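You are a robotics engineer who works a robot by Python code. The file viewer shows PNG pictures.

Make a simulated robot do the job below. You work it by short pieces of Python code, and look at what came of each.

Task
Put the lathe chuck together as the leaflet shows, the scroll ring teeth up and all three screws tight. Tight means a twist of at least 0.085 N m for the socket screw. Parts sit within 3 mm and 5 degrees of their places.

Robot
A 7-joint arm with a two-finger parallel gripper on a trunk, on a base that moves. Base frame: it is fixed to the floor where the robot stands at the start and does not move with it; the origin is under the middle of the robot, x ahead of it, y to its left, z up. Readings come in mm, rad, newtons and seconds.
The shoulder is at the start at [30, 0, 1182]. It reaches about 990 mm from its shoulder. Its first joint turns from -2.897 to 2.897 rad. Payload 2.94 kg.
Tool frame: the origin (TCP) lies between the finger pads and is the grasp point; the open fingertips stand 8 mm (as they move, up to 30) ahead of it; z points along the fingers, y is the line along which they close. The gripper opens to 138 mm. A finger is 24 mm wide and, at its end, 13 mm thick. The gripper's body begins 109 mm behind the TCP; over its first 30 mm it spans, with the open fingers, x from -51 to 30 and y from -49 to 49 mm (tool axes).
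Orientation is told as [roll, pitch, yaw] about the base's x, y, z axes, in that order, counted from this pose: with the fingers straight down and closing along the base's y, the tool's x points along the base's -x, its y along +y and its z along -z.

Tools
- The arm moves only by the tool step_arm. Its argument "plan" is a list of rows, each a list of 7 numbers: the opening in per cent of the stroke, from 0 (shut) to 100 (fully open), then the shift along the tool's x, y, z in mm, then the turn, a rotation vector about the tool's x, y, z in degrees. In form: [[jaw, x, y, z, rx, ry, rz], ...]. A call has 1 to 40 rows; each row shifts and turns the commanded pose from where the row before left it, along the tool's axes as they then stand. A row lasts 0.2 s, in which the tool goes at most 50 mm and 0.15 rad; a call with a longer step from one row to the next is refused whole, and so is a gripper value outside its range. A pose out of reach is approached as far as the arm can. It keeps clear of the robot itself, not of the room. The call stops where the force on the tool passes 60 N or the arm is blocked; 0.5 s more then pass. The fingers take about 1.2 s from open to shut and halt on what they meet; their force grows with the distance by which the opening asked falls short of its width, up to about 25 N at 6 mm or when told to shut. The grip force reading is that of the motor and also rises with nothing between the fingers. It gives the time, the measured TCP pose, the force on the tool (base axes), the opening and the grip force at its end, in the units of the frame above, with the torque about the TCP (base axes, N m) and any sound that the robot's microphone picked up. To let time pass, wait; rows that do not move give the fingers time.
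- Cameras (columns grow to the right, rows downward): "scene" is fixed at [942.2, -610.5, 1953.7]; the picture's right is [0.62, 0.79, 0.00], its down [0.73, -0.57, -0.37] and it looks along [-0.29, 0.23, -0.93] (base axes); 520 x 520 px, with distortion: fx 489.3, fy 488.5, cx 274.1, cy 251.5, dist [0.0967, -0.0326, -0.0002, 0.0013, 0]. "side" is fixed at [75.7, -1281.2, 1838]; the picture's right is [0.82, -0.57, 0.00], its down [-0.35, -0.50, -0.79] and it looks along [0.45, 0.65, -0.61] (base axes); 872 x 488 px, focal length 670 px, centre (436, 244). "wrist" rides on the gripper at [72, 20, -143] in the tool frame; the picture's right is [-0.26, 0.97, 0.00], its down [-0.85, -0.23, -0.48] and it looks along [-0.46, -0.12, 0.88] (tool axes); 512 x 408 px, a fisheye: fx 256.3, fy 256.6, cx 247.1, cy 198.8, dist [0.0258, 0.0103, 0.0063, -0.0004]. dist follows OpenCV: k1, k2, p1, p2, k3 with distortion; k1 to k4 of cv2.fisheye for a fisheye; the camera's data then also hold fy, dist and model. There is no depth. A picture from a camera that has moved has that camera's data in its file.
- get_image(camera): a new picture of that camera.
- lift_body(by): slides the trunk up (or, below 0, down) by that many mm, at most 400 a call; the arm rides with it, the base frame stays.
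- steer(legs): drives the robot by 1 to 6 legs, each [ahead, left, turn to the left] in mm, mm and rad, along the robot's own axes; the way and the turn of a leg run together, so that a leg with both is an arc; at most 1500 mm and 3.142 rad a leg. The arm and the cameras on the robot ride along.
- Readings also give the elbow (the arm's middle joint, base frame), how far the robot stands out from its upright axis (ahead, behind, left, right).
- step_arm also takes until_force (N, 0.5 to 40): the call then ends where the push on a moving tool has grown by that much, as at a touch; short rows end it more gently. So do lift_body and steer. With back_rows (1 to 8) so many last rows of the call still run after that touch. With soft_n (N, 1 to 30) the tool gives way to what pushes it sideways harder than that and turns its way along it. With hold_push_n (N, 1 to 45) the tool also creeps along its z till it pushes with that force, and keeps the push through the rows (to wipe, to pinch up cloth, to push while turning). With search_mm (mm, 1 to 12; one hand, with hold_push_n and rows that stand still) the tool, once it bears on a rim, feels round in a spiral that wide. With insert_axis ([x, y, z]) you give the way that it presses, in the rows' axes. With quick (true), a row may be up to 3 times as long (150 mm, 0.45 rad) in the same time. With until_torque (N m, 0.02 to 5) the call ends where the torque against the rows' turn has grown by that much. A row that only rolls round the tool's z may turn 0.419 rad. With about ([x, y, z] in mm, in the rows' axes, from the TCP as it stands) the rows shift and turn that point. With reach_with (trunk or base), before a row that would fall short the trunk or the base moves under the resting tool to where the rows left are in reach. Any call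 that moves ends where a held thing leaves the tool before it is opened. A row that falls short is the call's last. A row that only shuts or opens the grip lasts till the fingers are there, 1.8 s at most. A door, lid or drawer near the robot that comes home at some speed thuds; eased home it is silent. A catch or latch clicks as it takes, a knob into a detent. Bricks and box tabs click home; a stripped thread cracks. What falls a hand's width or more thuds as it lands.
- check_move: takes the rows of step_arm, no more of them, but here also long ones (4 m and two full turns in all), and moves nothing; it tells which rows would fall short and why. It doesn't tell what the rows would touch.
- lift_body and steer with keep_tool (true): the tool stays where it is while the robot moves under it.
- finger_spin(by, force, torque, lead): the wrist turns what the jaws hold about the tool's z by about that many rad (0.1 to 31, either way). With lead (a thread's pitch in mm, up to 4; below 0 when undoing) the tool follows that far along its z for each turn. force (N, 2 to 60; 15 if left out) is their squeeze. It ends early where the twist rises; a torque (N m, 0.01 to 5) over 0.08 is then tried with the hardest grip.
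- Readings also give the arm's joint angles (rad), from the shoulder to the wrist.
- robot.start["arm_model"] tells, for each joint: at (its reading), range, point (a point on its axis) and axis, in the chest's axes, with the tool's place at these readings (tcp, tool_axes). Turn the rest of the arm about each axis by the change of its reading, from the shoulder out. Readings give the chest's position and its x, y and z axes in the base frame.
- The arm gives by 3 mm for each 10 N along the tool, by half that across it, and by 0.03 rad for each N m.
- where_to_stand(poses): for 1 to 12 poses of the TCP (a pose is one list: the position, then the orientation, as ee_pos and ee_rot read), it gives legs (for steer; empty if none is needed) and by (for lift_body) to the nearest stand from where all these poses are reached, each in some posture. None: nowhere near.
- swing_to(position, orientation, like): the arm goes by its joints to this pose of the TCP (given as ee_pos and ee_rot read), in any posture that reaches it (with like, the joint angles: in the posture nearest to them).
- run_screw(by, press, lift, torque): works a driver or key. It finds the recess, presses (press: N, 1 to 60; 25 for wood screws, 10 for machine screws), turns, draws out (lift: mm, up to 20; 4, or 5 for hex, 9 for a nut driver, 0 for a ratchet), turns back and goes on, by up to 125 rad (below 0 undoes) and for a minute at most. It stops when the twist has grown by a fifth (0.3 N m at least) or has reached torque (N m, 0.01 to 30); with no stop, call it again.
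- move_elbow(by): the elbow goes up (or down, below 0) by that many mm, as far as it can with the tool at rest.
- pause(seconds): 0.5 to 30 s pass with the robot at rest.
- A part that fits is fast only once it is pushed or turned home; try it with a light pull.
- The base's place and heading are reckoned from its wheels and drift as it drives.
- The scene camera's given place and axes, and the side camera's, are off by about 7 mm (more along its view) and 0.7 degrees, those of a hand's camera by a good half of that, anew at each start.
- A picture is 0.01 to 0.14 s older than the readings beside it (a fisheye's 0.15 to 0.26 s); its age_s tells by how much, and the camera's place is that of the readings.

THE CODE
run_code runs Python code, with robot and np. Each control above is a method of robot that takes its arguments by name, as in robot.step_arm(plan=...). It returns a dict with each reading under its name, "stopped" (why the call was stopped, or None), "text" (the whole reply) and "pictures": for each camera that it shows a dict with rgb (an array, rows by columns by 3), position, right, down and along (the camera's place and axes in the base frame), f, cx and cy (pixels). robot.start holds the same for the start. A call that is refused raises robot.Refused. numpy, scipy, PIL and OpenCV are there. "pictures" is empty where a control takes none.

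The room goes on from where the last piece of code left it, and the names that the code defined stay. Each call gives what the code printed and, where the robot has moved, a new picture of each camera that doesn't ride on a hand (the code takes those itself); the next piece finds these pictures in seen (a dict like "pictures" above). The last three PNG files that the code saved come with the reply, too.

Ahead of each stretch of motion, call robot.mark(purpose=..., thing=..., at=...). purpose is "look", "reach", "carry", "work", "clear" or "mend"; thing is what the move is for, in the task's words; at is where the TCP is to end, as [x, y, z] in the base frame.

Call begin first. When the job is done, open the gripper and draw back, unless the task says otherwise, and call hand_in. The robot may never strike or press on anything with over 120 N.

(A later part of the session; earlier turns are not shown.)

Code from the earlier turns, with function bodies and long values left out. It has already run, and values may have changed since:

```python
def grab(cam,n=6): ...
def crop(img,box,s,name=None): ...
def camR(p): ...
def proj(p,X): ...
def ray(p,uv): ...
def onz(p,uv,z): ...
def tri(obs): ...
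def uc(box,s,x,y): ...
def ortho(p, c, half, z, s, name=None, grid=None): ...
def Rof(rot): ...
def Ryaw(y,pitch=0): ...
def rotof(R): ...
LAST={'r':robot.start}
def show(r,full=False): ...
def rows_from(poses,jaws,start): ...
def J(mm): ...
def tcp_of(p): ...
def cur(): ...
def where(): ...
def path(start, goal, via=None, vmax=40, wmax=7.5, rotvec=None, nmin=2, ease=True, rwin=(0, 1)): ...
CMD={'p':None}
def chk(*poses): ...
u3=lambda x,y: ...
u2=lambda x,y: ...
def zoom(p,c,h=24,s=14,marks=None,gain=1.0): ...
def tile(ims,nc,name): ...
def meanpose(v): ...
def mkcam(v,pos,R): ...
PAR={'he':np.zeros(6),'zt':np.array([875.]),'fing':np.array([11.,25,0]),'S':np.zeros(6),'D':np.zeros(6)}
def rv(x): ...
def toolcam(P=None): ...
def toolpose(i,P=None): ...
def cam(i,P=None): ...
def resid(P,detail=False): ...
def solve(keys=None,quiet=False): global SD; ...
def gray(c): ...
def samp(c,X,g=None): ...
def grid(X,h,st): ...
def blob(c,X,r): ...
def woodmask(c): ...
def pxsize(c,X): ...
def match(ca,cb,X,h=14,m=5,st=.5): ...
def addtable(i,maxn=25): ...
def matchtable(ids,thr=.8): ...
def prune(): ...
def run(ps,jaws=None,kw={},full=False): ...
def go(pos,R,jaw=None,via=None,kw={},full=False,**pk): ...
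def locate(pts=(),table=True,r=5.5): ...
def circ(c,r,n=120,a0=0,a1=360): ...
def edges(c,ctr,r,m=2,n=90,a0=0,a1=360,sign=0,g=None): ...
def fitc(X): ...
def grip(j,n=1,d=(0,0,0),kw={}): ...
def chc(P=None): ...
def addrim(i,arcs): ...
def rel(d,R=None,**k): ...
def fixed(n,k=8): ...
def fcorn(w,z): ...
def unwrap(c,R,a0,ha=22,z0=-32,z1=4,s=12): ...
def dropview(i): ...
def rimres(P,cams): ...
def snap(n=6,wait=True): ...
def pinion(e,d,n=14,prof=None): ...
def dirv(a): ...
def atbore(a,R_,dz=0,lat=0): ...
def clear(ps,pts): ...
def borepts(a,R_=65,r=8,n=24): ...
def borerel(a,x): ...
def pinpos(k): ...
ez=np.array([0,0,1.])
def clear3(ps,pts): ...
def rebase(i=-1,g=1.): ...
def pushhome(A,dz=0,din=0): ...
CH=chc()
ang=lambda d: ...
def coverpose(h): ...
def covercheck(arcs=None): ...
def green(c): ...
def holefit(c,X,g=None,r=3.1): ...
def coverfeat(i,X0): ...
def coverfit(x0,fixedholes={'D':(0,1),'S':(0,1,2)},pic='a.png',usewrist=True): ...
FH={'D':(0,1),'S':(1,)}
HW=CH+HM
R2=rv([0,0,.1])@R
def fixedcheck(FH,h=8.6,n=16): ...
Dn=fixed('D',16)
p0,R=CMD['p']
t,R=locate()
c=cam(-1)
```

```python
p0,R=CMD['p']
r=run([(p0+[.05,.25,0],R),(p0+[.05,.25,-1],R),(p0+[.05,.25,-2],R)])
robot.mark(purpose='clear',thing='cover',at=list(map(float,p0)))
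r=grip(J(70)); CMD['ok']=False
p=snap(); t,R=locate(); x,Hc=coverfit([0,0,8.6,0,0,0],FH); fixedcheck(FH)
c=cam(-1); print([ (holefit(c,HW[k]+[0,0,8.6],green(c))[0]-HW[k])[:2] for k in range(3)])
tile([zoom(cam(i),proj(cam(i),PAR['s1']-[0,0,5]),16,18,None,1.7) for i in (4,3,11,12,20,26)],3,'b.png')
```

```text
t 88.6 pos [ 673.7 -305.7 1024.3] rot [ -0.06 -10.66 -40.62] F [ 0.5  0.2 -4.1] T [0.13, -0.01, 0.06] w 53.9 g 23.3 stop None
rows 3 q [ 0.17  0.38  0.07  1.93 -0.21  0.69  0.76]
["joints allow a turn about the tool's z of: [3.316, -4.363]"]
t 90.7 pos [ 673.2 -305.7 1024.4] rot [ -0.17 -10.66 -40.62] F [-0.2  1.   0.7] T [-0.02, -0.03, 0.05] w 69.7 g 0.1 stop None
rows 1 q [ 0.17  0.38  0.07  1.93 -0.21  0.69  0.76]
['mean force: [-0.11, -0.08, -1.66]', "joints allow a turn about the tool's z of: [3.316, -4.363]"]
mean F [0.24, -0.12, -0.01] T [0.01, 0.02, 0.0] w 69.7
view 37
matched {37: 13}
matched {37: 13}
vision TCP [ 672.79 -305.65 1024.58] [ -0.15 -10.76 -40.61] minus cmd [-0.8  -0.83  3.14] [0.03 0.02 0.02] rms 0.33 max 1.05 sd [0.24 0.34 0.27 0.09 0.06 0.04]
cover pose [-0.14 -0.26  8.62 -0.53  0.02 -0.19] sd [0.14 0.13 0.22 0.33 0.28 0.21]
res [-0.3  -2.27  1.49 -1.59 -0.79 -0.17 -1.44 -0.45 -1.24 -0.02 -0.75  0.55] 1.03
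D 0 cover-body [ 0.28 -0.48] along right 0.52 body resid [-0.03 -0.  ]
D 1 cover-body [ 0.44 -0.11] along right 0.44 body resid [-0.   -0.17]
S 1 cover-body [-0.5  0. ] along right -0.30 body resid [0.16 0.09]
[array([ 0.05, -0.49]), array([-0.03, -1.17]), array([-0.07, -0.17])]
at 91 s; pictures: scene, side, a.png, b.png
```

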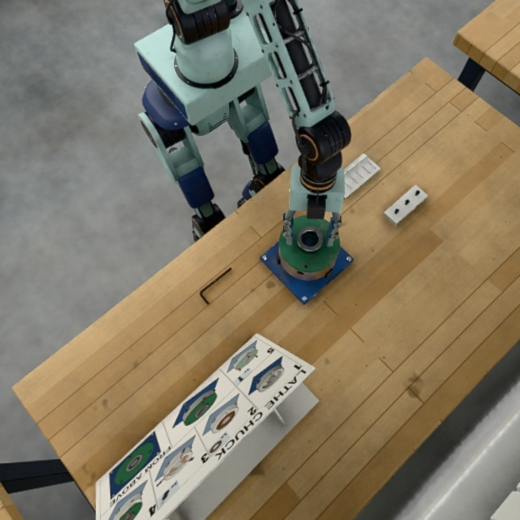

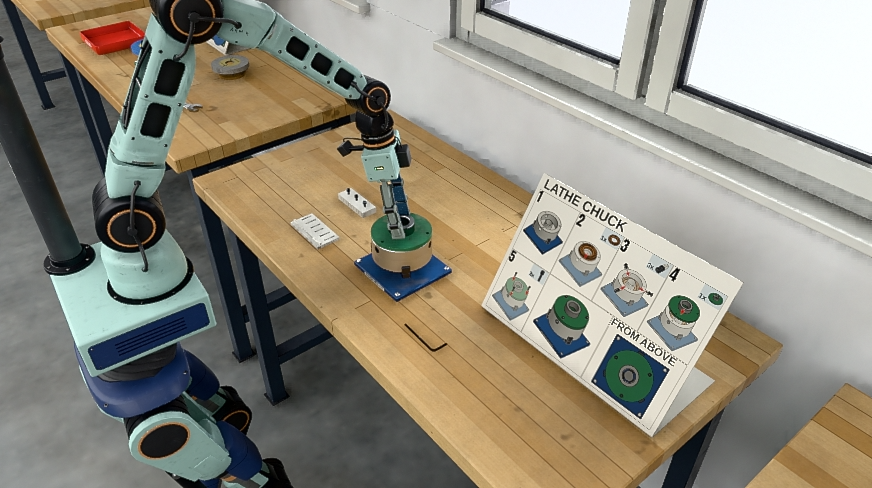

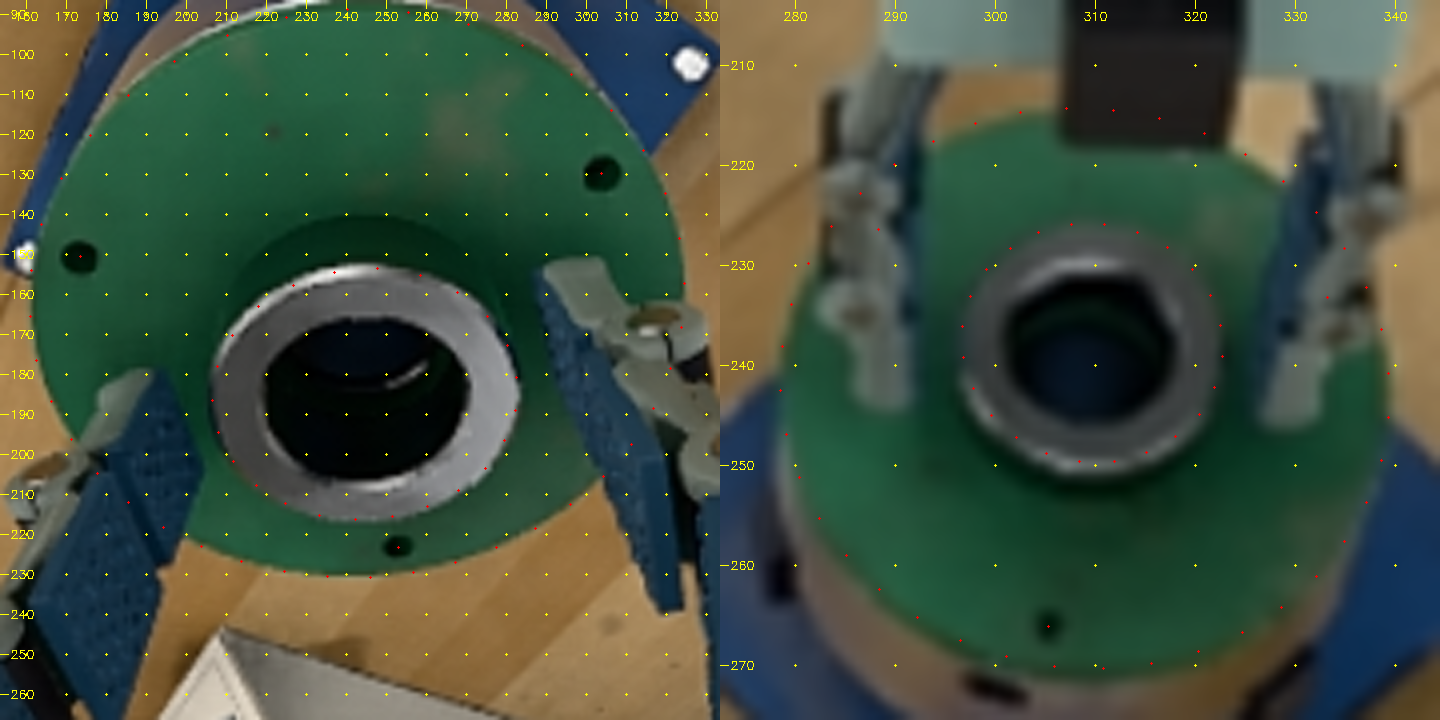

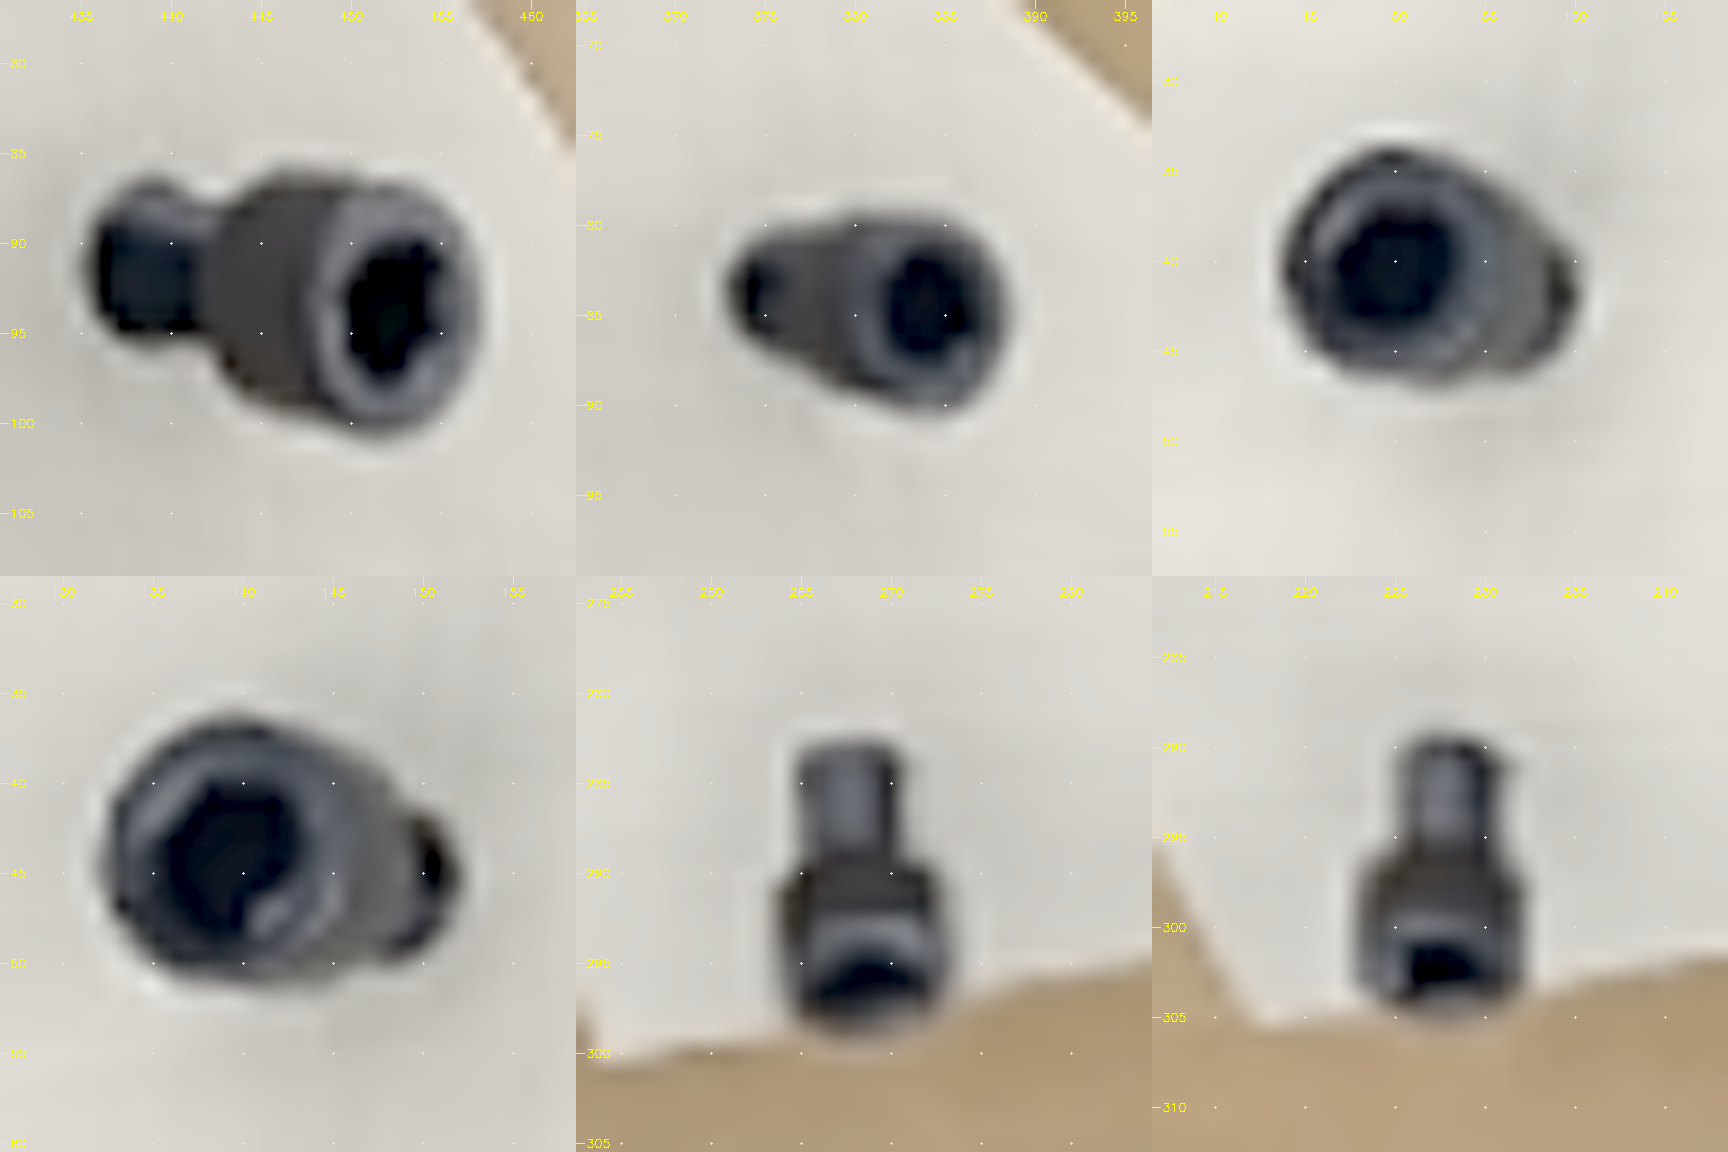

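```python
S1,res=tri([(cam(i),np.array(u)) for i,u in {4:(452.5,93.7),3:(384.2,84.8),11:(149.6,45),12:(138.9,43.8),20:(269,295.8),26:(227.8,302.3)}.items()]); print(S1,res,PAR['s1'],PAR['s2'],PAR['s3'])
B1,res=tri([(cam(i),np.array(u)) for i,u in {4:(438.7,91),3:(375.8,83.7),11:(156.5,46.6),12:(147.7,45.5),20:(267.7,284.5),26:(228.2,291)}.items()]); print(B1,res,B1[2]-PAR['zt'])
SC=[S1,S1+dirv(94.2)*35.85,S1+dirv(94.2)*71.7]
def screwpts(top,L=10,d=-ez): return np.vstack([circ(top+d*h,r,16) for h,r in((0,5),(6,5),(6+L,3))])
tile([zoom(cam(i),proj(cam(i),s-[0,0,5]),16,11,proj(cam(i),screwpts(s)),1.7) for s in SC for i in (4,11,29,19)],4,'b.png')
```

```text
[718.28 -69.59 908.11] [array([ 1.5, -0.1]), array([ 0.5, -0.2]), array([ 0.1, -3.8]), array([-0.1,  1.2]), array([ 0. , -0.7]), array([-0.2, -0.7])] [718.54 -69.56 906.33] [715.86 -33.91 906.33] [713.36   1.62 906.33]
[718.42 -69.83 893.15] [array([ 1.2, -0.4]), array([ 0.7, -0.4]), array([ 0.1, -3.7]), array([0. , 0.9]), array([ 0.1, -0.7]), array([ 0.1, -0.6])] [15.26]
at 91 s; pictures: b.png
```

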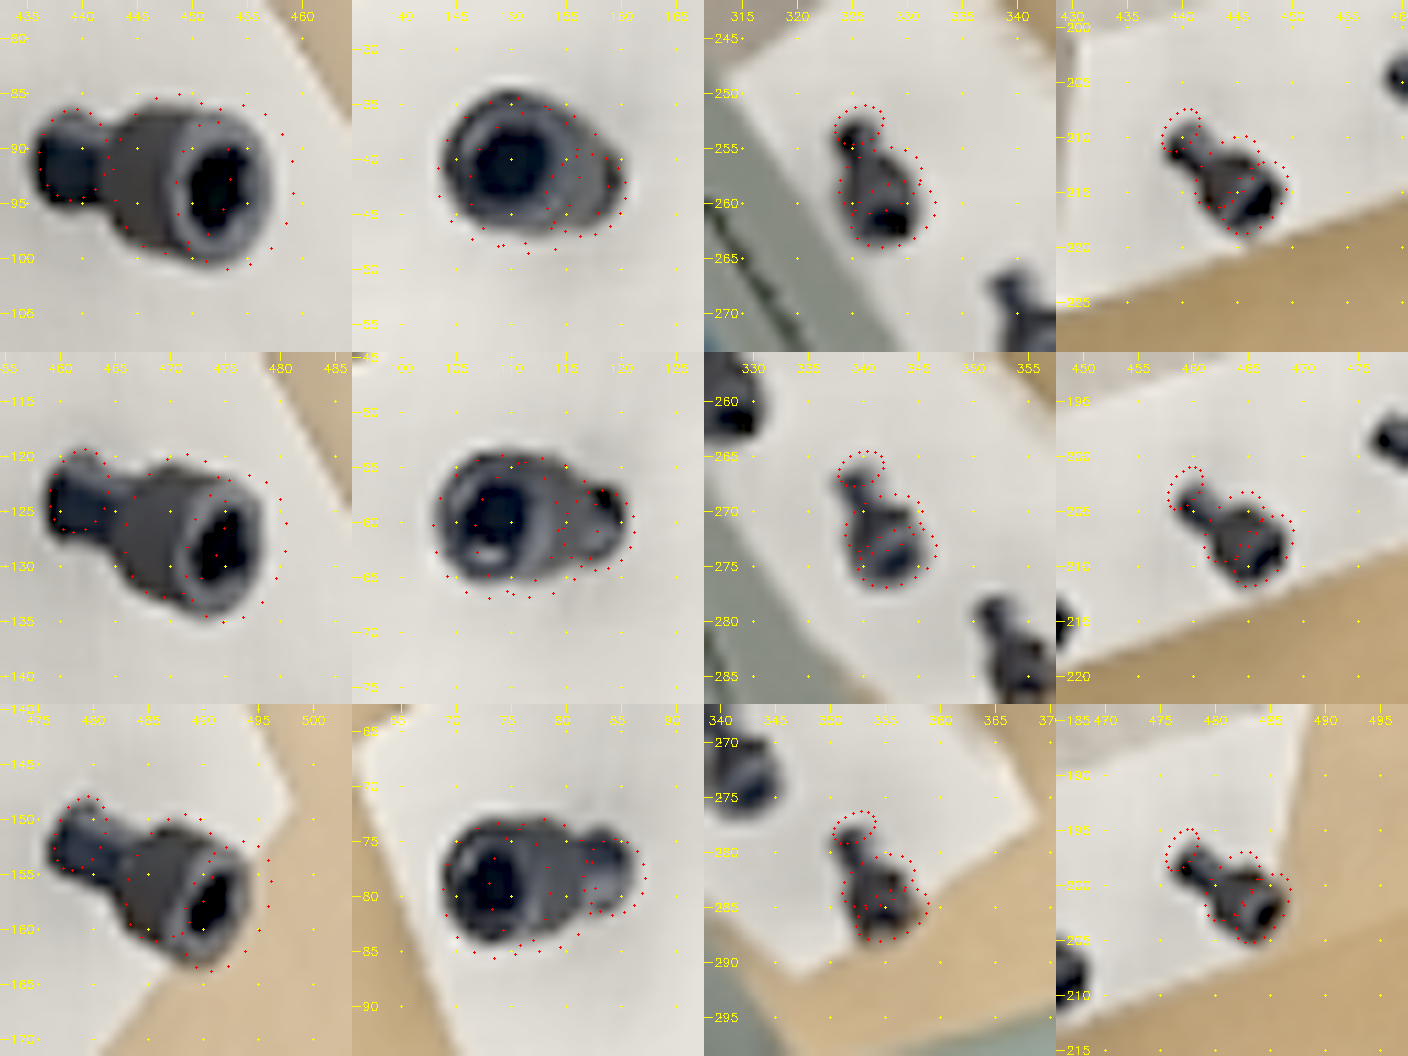

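```python
S1,res=tri([(cam(i),np.array(u)) for i,u in {4:(452.5,93.7),3:(384.2,84.8),11:(149.6,40.2),12:(138.9,43.8),20:(269,295.8),26:(227.8,302.3)}.items()]); print(S1,res)
SC=[S1,S1+dirv(94.2)*35.85,S1+dirv(94.2)*71.7]
def screwpts(top,L=10,d=-ez): return np.vstack([circ(top+d*h,r,16) for h,r in((0,4.4),(5,4.4),(5+L,2.5))])
rebase()
tgt=SC[0]+[0,0,27.]
robot.mark(purpose='reach',thing='socket screw',at=list(map(float,tgt)))
s0=CMD['p'][0]
ps=path(CMD['p'],(tgt,Ryaw(4.2)),[s0+[0,0,85],s0+[25,130,55],tgt+[0,-10,90],tgt+[0,0,45]],vmax=32,rwin=(.08,.9))
print(np.array([np.r_[a,np.hypot(*(a-CH)[:2]),a[2]-33-(CH[2]+30.6)] for a,b in ps]))
js=[J(70)]*3+[J(20)]*(len(ps)-3)
r=run(ps,js); p=snap(); t,R=locate(); print(R.T@(SC[0]-t))
tile([zoom(cam(-1),(242,178),30,14,proj(cam(-1),screwpts(SC[0])),1.5)],1,'a.png')
```

```text
[719.05 -69.84 908.15] [array([0.7, 0.3]), array([-0.2,  0.3]), array([ 0.2, -0.1]), array([-0. , -0.1]), array([-0.1, -0.2]), array([-0.2, -0.2])]
[[ 672.94 -304.91 1034.24    4.5    -7.35]
 [ 674.81 -295.28 1055.33   12.51   13.73]
 [ 679.9  -269.35 1069.63   38.48   28.03]
 [ 685.82 -239.59 1071.8    68.72   30.2 ]
 [ 691.73 -210.   1067.5    98.86   25.9 ]
 [ 697.5  -181.28 1059.04  128.14   17.44]
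 [ 703.04 -153.7  1047.24  156.25    5.64]
 [ 708.24 -127.68 1032.22  182.79   -9.38]
 [ 712.91 -104.01 1013.59  206.91  -28.01]
 [ 716.64  -84.49  990.53  226.77  -51.07]
 [ 718.7   -72.56  962.69  238.88  -78.91]
 [ 719.04  -69.96  942.08  241.5   -99.52]
 [ 719.05  -69.84  935.15  241.62 -106.45]]
t 94.1 pos [719.8 -69.3 933.3] rot [0.06 0.   4.53] F [ 0.  -0.2  0. ] T [0.03, 0.02, -0.03] w 19.7 g 0.1 stop None
rows 13 q [-0.09  0.77  0.29  1.57 -0.27  0.83  0.39]
["joints allow a turn about the tool's z of: [3.491, -3.84]"]
mean F [-0.03, -0.12, 0.14] T [0.01, 0.01, 0.02] w 19.7
view 38
matched {38: 10}
matched {38: 10}
vision TCP [718.84 -68.55 932.34] [ 0.04 -0.1   4.6 ] minus cmd [-0.2   1.29 -2.81] [ 0.05 -0.09  0.4 ] rms 0.59 max 1.28 sd [0.14 0.19 0.18 0.06 0.1  0.03]
[-0.06 -1.32 24.19]
at 95 s; pictures: scene, side, a.png
```

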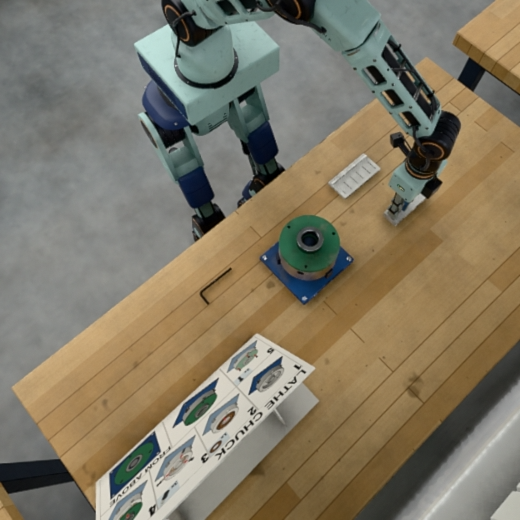

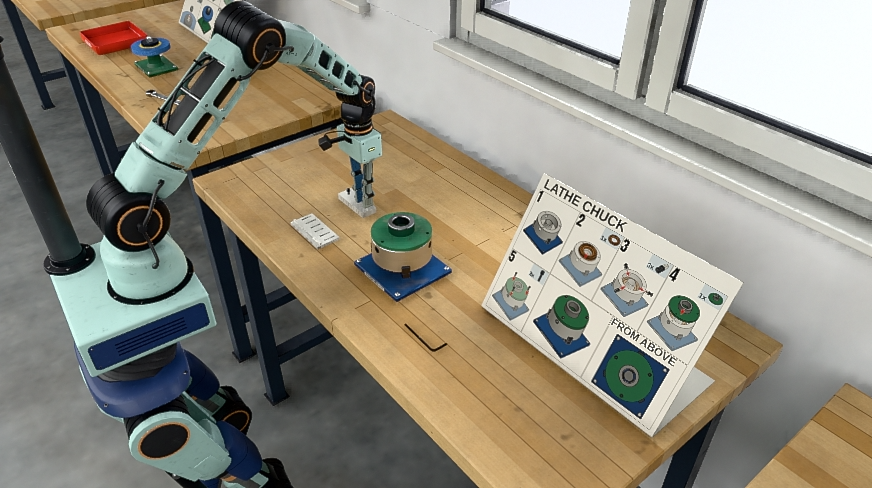

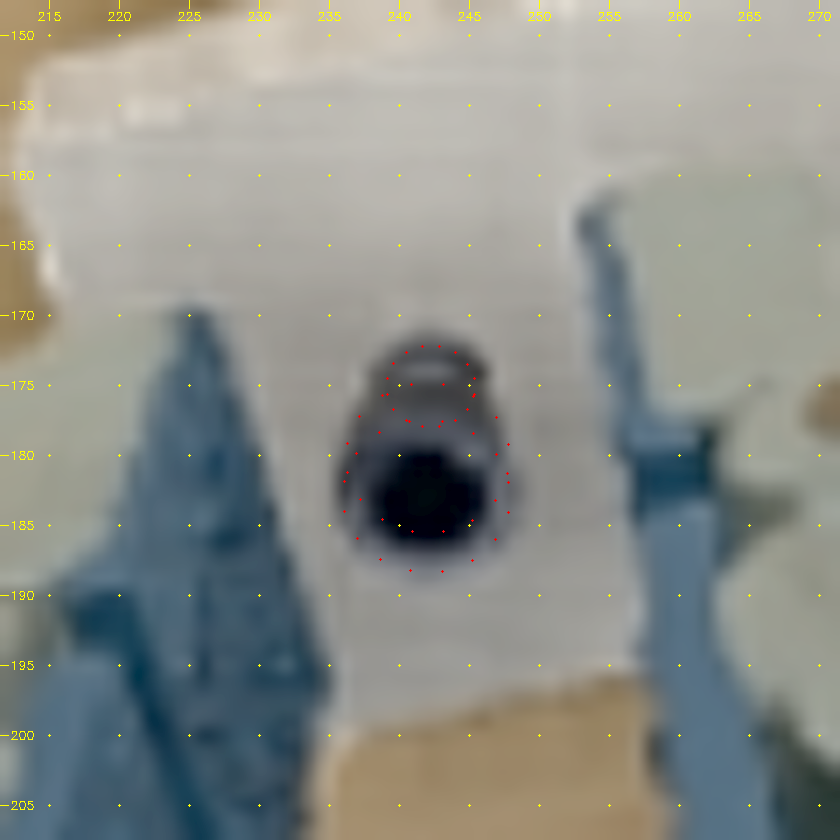

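```python
rebase(); p0,R=CMD['p']; q=p0+[0.05,-.9,2.3]; R=Ryaw(4.4)
r=run([(q,R),(q,R),(q,R)],[J(20),J(15),0])
p=snap(); t,R=locate(); hT=R.T@(SC[0]-t); print(hT); z1=zoom(cam(-1),(242,175),24,14,proj(cam(-1),screwpts(SC[0])),1.5)
tile([z1],1,'a.png')
```

```text
t 95.7 pos [720.1 -71.2 935.2] rot [ 0.17 -0.11  4.13] F [ 0.5  0.2 -0.2] T [-0.03, 0.0, 0.01] w 8.4 g 25.1 stop None
rows 3 q [-0.08  0.77  0.28  1.57 -0.26  0.84  0.4 ]
['mean force: [-0.13, 0.12, -0.02]', "joints allow a turn about the tool's z of: [3.491, -3.84]"]
mean F [-0.19, 0.12, 0.07] T [0.02, 0.05, -0.01] w 8.4
view 39
matched {39: 11}
matched {39: 11}
vision TCP [719.18 -70.23 934.57] [ 0.08 -0.12  4.09] minus cmd [ 0.29 -0.78 -0.07] [ 0.08 -0.11 -0.31] rms 0.57 max 1.42 sd [0.14 0.15 0.17 0.06 0.1  0.03]
[ 0.16  0.36 26.42]
at 96 s; pictures: scene, side, a.png
```

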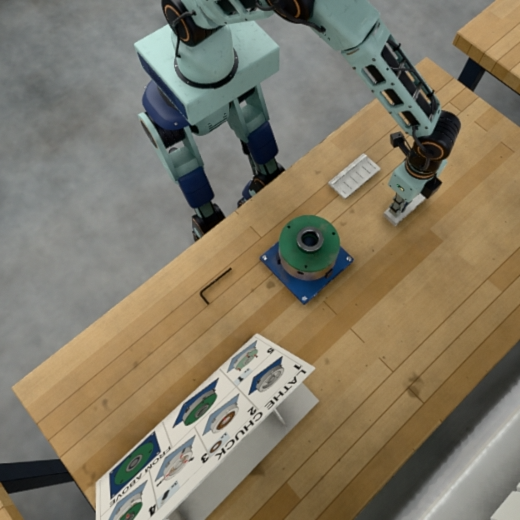

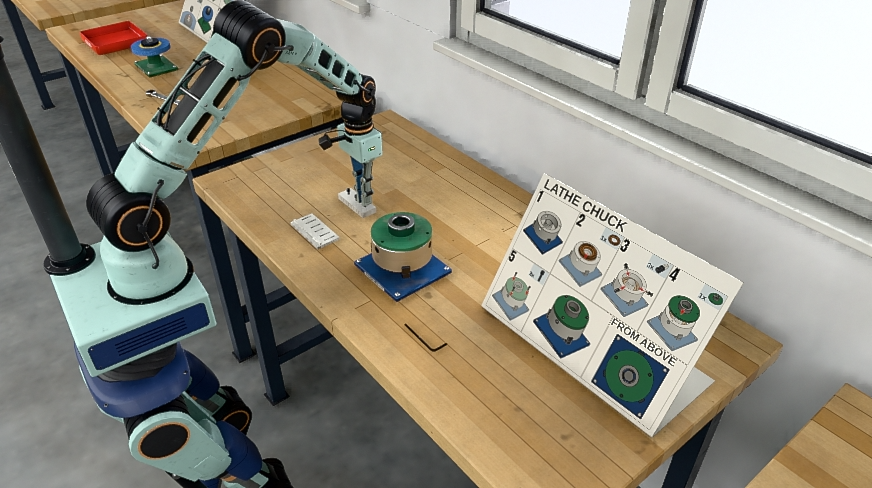

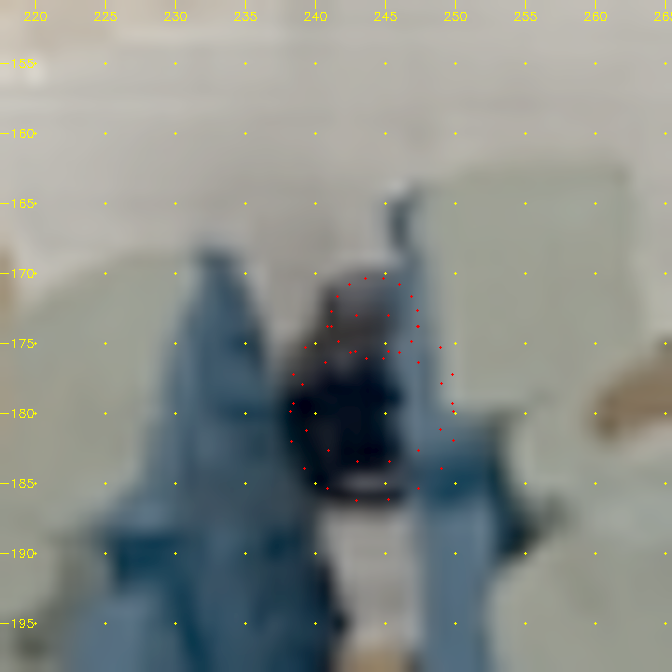

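```python
ZC=CH[2]+8.6
HC=HW+[-.03,-.2,8.6]
def carry_screw(k,ztcp,yaw=4.2,vias=None):
    p0,R=CMD['p']; g=np.r_[HC[k][:2],ztcp]
    up=[(p0+[0,0,h],R) for h in (4,11,21)]
    ps=up+path(up[-1],(g,Ryaw(yaw)),vias or [p0+[0,0,110],np.r_[(p0*.6+g*.4)[:2],ztcp+30],g+[0,8,22]],vmax=32)
    print(np.array([np.r_[np.hypot(*(a-CH)[:2]),a[2]-56.5-ZC] for a,b in ps]).T)
    return run(ps)
rebase(g=.3)
robot.mark(purpose='carry',thing='socket screw',at=list(map(float,np.r_[HC[1][:2],1025])))
r=carry_screw(1,1046)
p=snap(); t,R=locate()
Dn=fixed('D',12); Sn=fixed('S',12)
ax=np.array([t+R@[hT[0],0,26.4+h] for h in (0,5,10,15,20,25,30)]+[HC[1]])
tile([zoom(cam(-1),(242,172),20,14,proj(cam(-1),ax),1.7),zoom(Dn,proj(Dn,ax[4]),14,20,proj(Dn,ax),1.5),zoom(Sn,proj(Sn,ax[4]),14,20,proj(Sn,ax),1.5)],3,'a.png')
crop(p['rgb'],(0,0,512,408),2,'w.png')
```

```text
[[ 241.76  241.76  241.76  241.26  235.4   218.47  194.7   167.79  139.66  111.33   83.7    58.5    40.98   42.06   52.9    56.28]
 [-104.48  -97.48  -87.48  -77.84  -55.24  -30.44  -12.27    0.39    9.06   14.76   18.06   19.23   18.2    14.23    7.71    2.9 ]]
t 99.8 pos [ 715.  -350.9 1047.8] rot [0.   0.   4.13] F [ 0.1 -0.8  0. ] T [0.0, 0.04, 0.01] w 8.4 g 24.8 stop None
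rows 16 q [ 0.43  0.57  0.27  1.54 -0.17  1.05 -0.19]
["joints allow a turn about the tool's z of: [4.014, -3.316]"]
mean F [-0.01, -0.01, -0.18] T [0.02, 0.02, 0.02] w 8.4
view 40
matched {40: 17}
matched {40: 17}
vision TCP [ 714.12 -350.22 1046.9 ] [-0.14  0.06  4.12] minus cmd [-0.44 -1.1   0.9 ] [-0.15  0.05 -0.08] rms 0.62 max 1.38 sd [0.28 0.3  0.27 0.07 0.07 0.03]
at 100 s; pictures: scene, side, a.png, w.png
```

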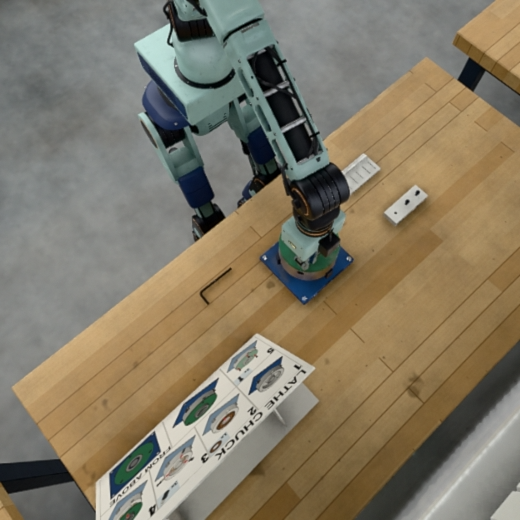

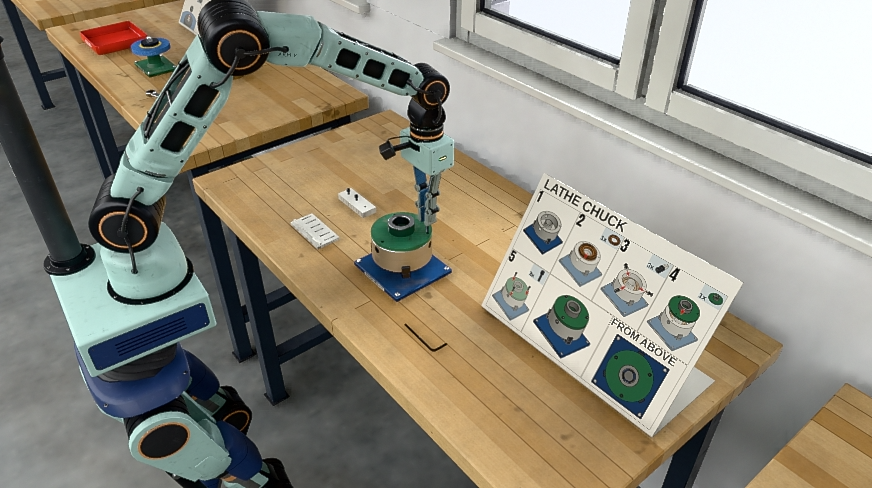

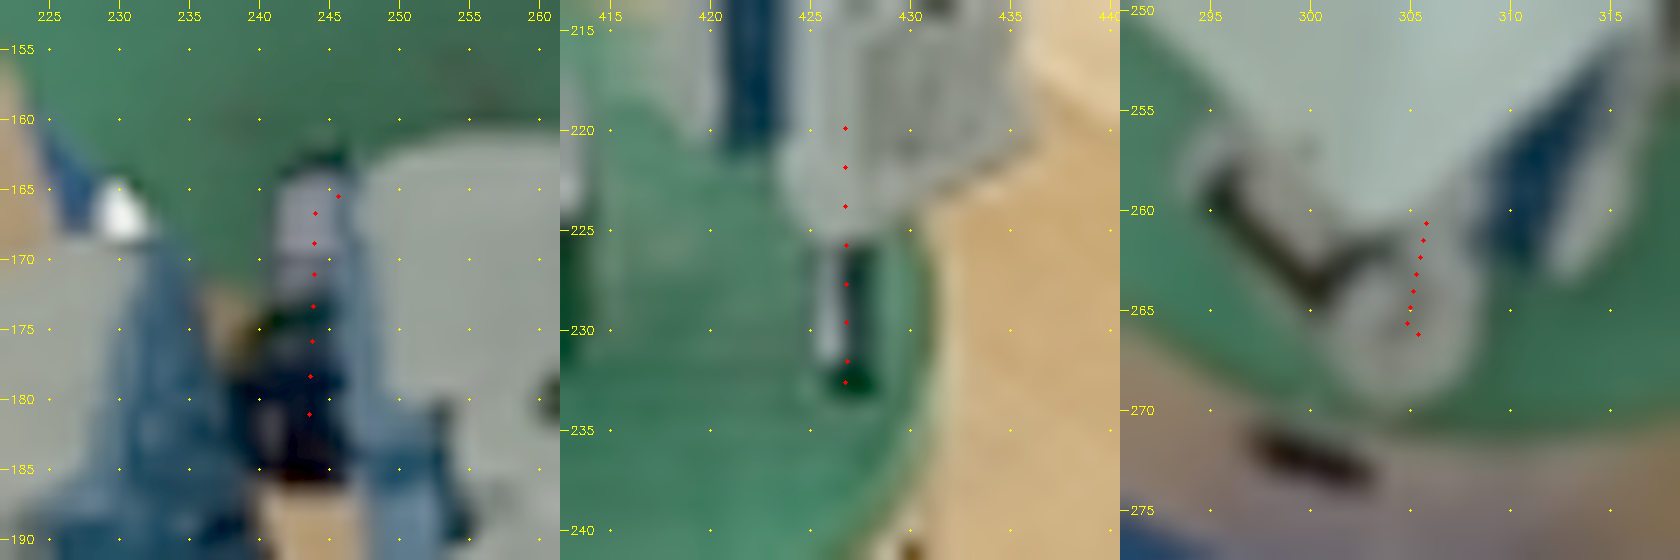

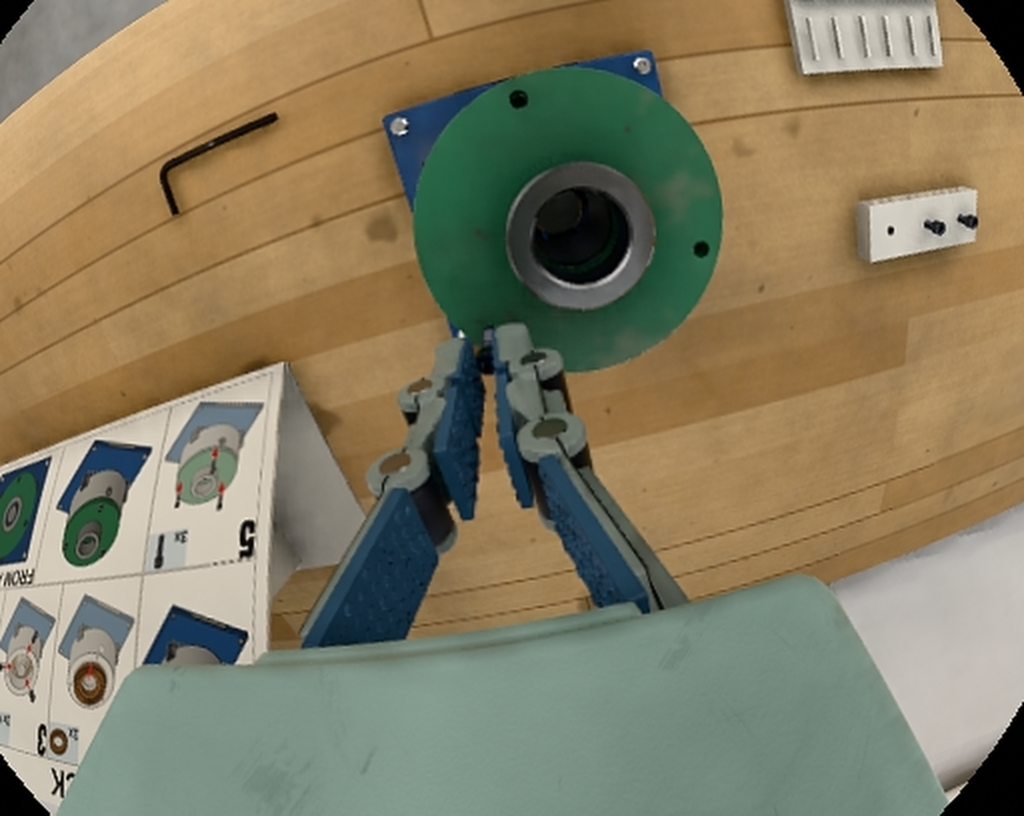

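```python
c=cam(-1); print([ (holefit(c,HC[k],green(c))[0]-HW[k])[:2] for k in (0,2)])
p0,R=CMD['p']; d0=np.array([.7,.5,0])
r=run([(p0+d0-ez*h,R) for h in (1.5,3,4.5,6,8,10,12,13.5,15,17,19,21,23,25)],kw=dict(until_force=3))
p=snap(); t,R=locate(); print('tip below cover top',ZC-(t[2]-56.4),'xy',t[:2]-HC[1][:2])
Dn=fixed('D',12)
ax=np.array([t+R@[hT[0],0,26.4+h] for h in (0,5,10,15,20,25,30)]+[HC[1]])
tile([zoom(cam(-1),(242,172),20,14,proj(cam(-1),ax),1.7),zoom(Dn,proj(Dn,ax[4]),14,20,proj(Dn,ax),1.5)],2,'a.png')
```

```text
[array([ 0.05, -0.23]), array([ 0.26, -0.02])]
t 103.8 pos [ 714.8 -348.8 1023.2] rot [-0.11  0.11  4.18] F [0.2 0.5 0.3] T [-0.02, -0.01, -0.01] w 8.4 g 25.1 stop stopped in row 14: the force on the tool changed by as much as was asked; the commanded pose now lies on the row's line, as far along as the tool got
rows 14 q [ 0.42  0.6   0.27  1.57 -0.18  1.   -0.17]
["joints allow a turn about the tool's z of: [4.014, -3.316]", "stopped in row 14: the force on the tool changed by as much as was asked; the commanded pose now lies on the row's line, as far along as the tool got"]
mean F [-0.22, -0.03, 0.22] T [0.03, 0.04, -0.02] w 8.4
view 41
matched {41: 16}
matched {41: 16}
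vision TCP [ 714.53 -348.88 1023.18] [-0.17  0.09  4.11] minus cmd [-0.72 -0.26  2.18] [-0.18  0.08 -0.09] rms 0.39 max 1.15 sd [0.28 0.33 0.28 0.08 0.08 0.03]
tip below cover top 19.820926145451494 xy [-0.02  0.24]
at 104 s; pictures: scene, side, a.png
```

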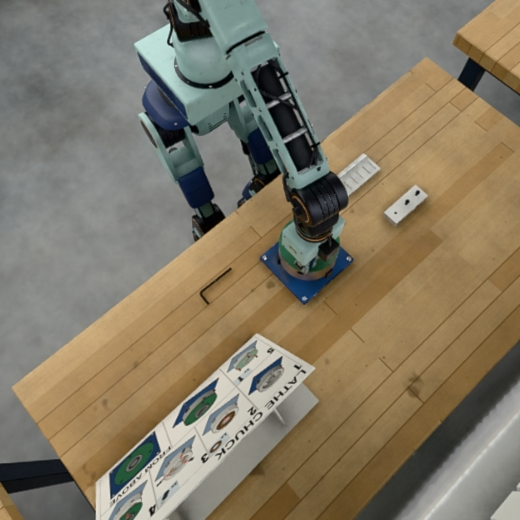

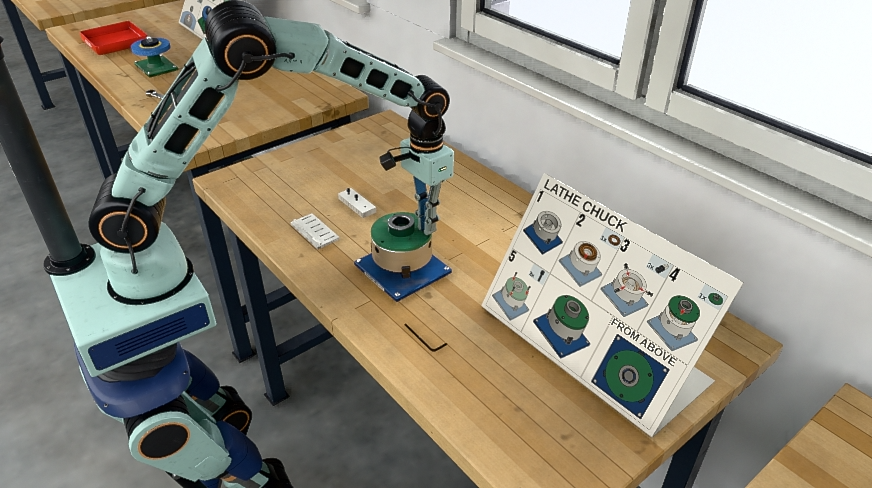

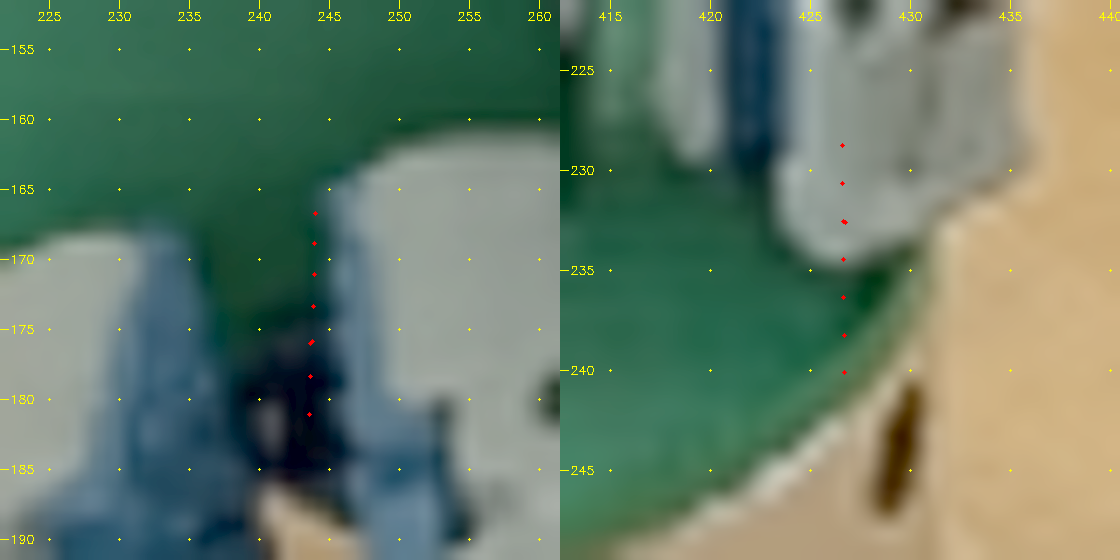

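```python
robot.mark(purpose='work',thing='socket screw',at=list(map(float,np.r_[HC[1][:2],1018])))
def after_spin(k):
    r=LAST['r']; CMD['p']=(np.array(r['ee_pos'],float),Rof(r['ee_rot'])); CMD['ok']=False
    p=snap(); t,R=locate(); rebase(); print('tcp over cover',t-HC[k])
    Dn=fixed('D',12); Sn=fixed('S',12)
    X=np.vstack([circ(HC[k]+[0,0,h],4.3,16) for h in (0,5)])
    tile([zoom(cam(-1),(242,178),20,14,proj(cam(-1),X),1.7),zoom(Dn,proj(Dn,HC[k]),14,20,proj(Dn,X),1.5),zoom(Sn,proj(Sn,HC[k]),14,20,proj(Sn,X),1.5)],3,'a.png')
    return t,R
r=show(robot.finger_spin(by=19,lead=0.8,torque=0.13),True)
t,R=after_spin(1)
```

```text
time_s: 140.9
ee_pos: [714.8, -349.5, 1020.6]
ee_rot: [-0.015, -0.013, 3.053]
wrist_force: [0.3, -0.1, 0.2]
mean force: [0.25, 0.21, 0.2]
wrist_torque: [0.02, -0.01, 0.0]
width: 14.7
grasp_force: 0.2
joint angles: [-0.218, 0.702, -0.679, 1.555, 0.49, 1.075, 2.642]
elbow: [441.9, -189.5, 1438.2]
trunk travel left (down, up): [-401.0, 53.0]
robot x, y, heading: [160.7, -224.6, -0.0]
stands out: [650.0, 283.0, 283.0, 283.0]
chest position: [161.4, -223.8, 1181.3]
chest axes: [[1.0, 0.0021, 0.0], [-0.0021, 1.0, 0.0], [0.0, 0.0, 1.0]]
fingers rolled: 19.007
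strokes: 7
mean F [0.13, 0.24, 0.01] T [0.02, 0.02, -0.03] w 14.7
view 42
matched {42: 18}
matched {42: 18}
vision TCP [ 714.68 -349.37 1019.99] [ -0.81  -0.88 174.89] minus cmd [-0.12  0.13 -0.61] [-0.04  0.14 -0.03] rms 0.49 max 1.41 sd [0.31 0.23 0.29 0.06 0.11 0.03]
tcp over cover [ 0.12 -0.25 33.39]
at 141 s; pictures: scene, side, a.png
```

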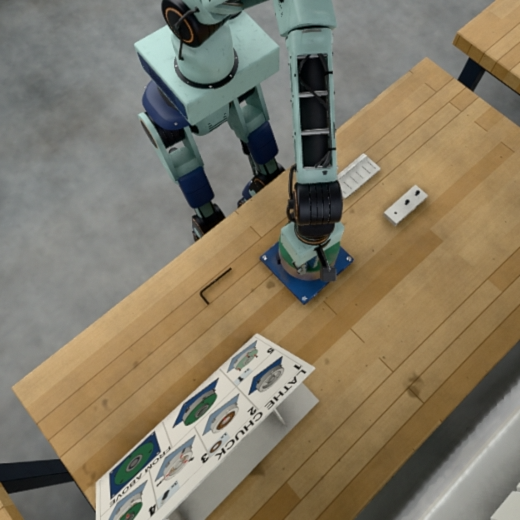

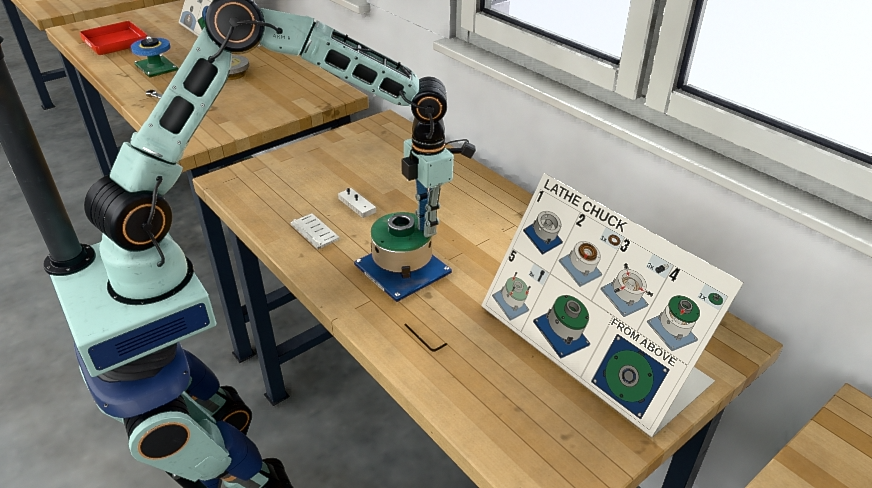

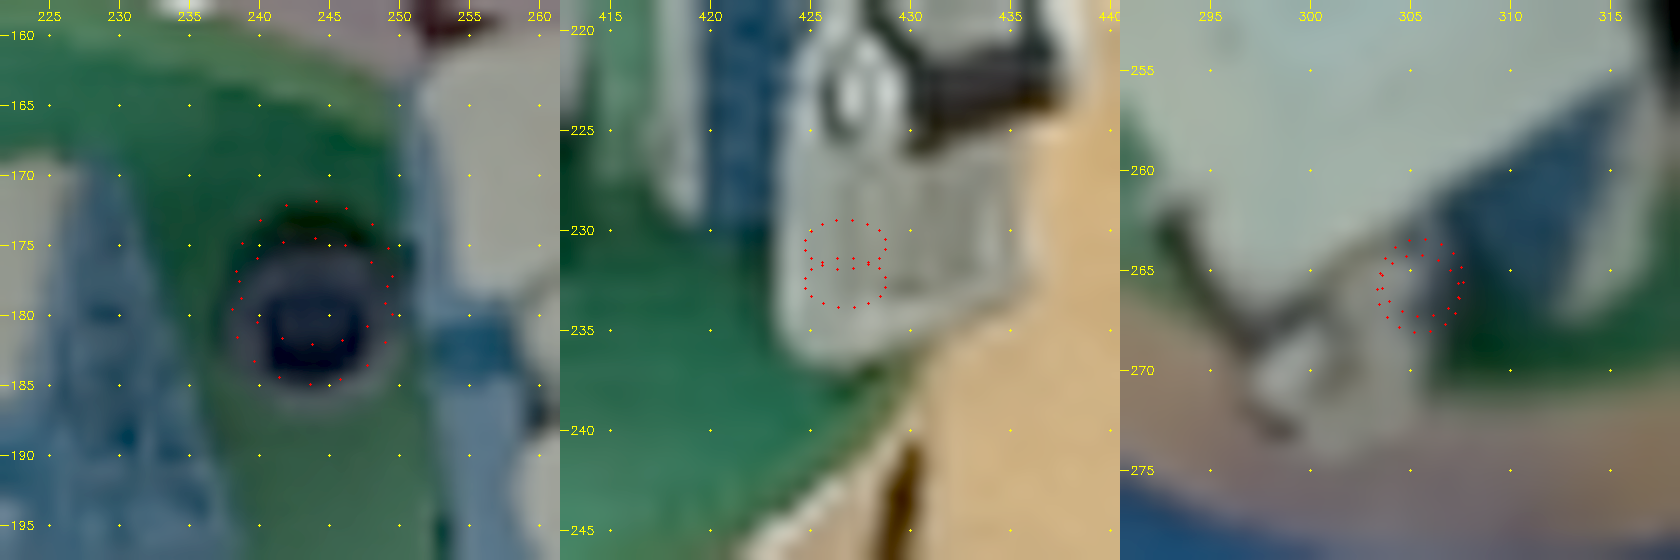

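```python
yaw=np.degrees(rotof(CMD['p'][1]))[2]
r=run([(HC[1]+[0,0,34.9],Ryaw(yaw))],[J(14.7)])
p=snap(); t,R=locate(); print(t-HC[1])
r=show(robot.finger_spin(by=31,lead=0.8,torque=0.13),True)
t,R=after_spin(1)
```

```text
t 142.1 pos [ 714.  -348.5 1021.2] rot [  0.11  -0.23 174.87] F [ 0.2 -0.3 -0.6] T [0.04, 0.01, 0.01] w 14.7 g 0.1 stop None
rows 1 q [-0.24  0.69 -0.69  1.57  0.48  1.06  2.65]
["joints allow a turn about the tool's z of: [0.698, -6.283]"]
mean F [-0.11, -0.06, 0.14] T [0.0, -0.02, 0.02] w 14.7
view 43
matched {43: 18}
matched {43: 18}
vision TCP [ 714.3  -349.22 1021.89] [  0.15  -0.22 174.9 ] minus cmd [-0.26 -0.1   0.4 ] [-0.13  0.23  0.  ] rms 0.51 max 1.3 sd [0.26 0.21 0.26 0.06 0.09 0.03]
[-0.26 -0.1  35.3 ]
time_s: 143.5
ee_pos: [713.9, -348.5, 1021.3]
ee_rot: [0.002, -0.004, 3.052]
wrist_force: [-0.1, -0.4, 0.4]
mean force: [-0.22, 0.05, -0.17]
wrist_torque: [0.0, -0.01, 0.04]
width: 0.1
grasp_force: 20.1
joint angles: [-0.236, 0.693, -0.688, 1.569, 0.48, 1.058, 2.653]
elbow: [439.7, -185.8, 1438.9]
trunk travel left (down, up): [-401.0, 53.0]
robot x, y, heading: [160.7, -224.6, -0.0]
stands out: [649.0, 283.0, 283.0, 283.0]
chest position: [161.5, -223.9, 1181.3]
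chest axes: [[1.0, 0.0021, 0.0], [-0.0021, 1.0, 0.0], [0.0, 0.0, 1.0]]
fingers rolled: 0.0
strokes: 0
stopped: the jaws are shut, and hold nothing
mean F [-0.05, 0.31, 0.15] T [-0.02, 0.01, -0.03] w 0.1
view 44
matched {44: 18}
matched {44: 18}
vision TCP [ 714.5  -349.12 1021.97] [  0.18  -0.3  174.9 ] minus cmd [ 0.6  -0.62  0.67] [-0.06  0.08  0.04] rms 0.49 max 1.23 sd [0.31 0.23 0.29 0.06 0.11 0.03]
tcp over cover [-0.05  0.   35.37]
at 144 s; pictures: scene, side, a.png
```

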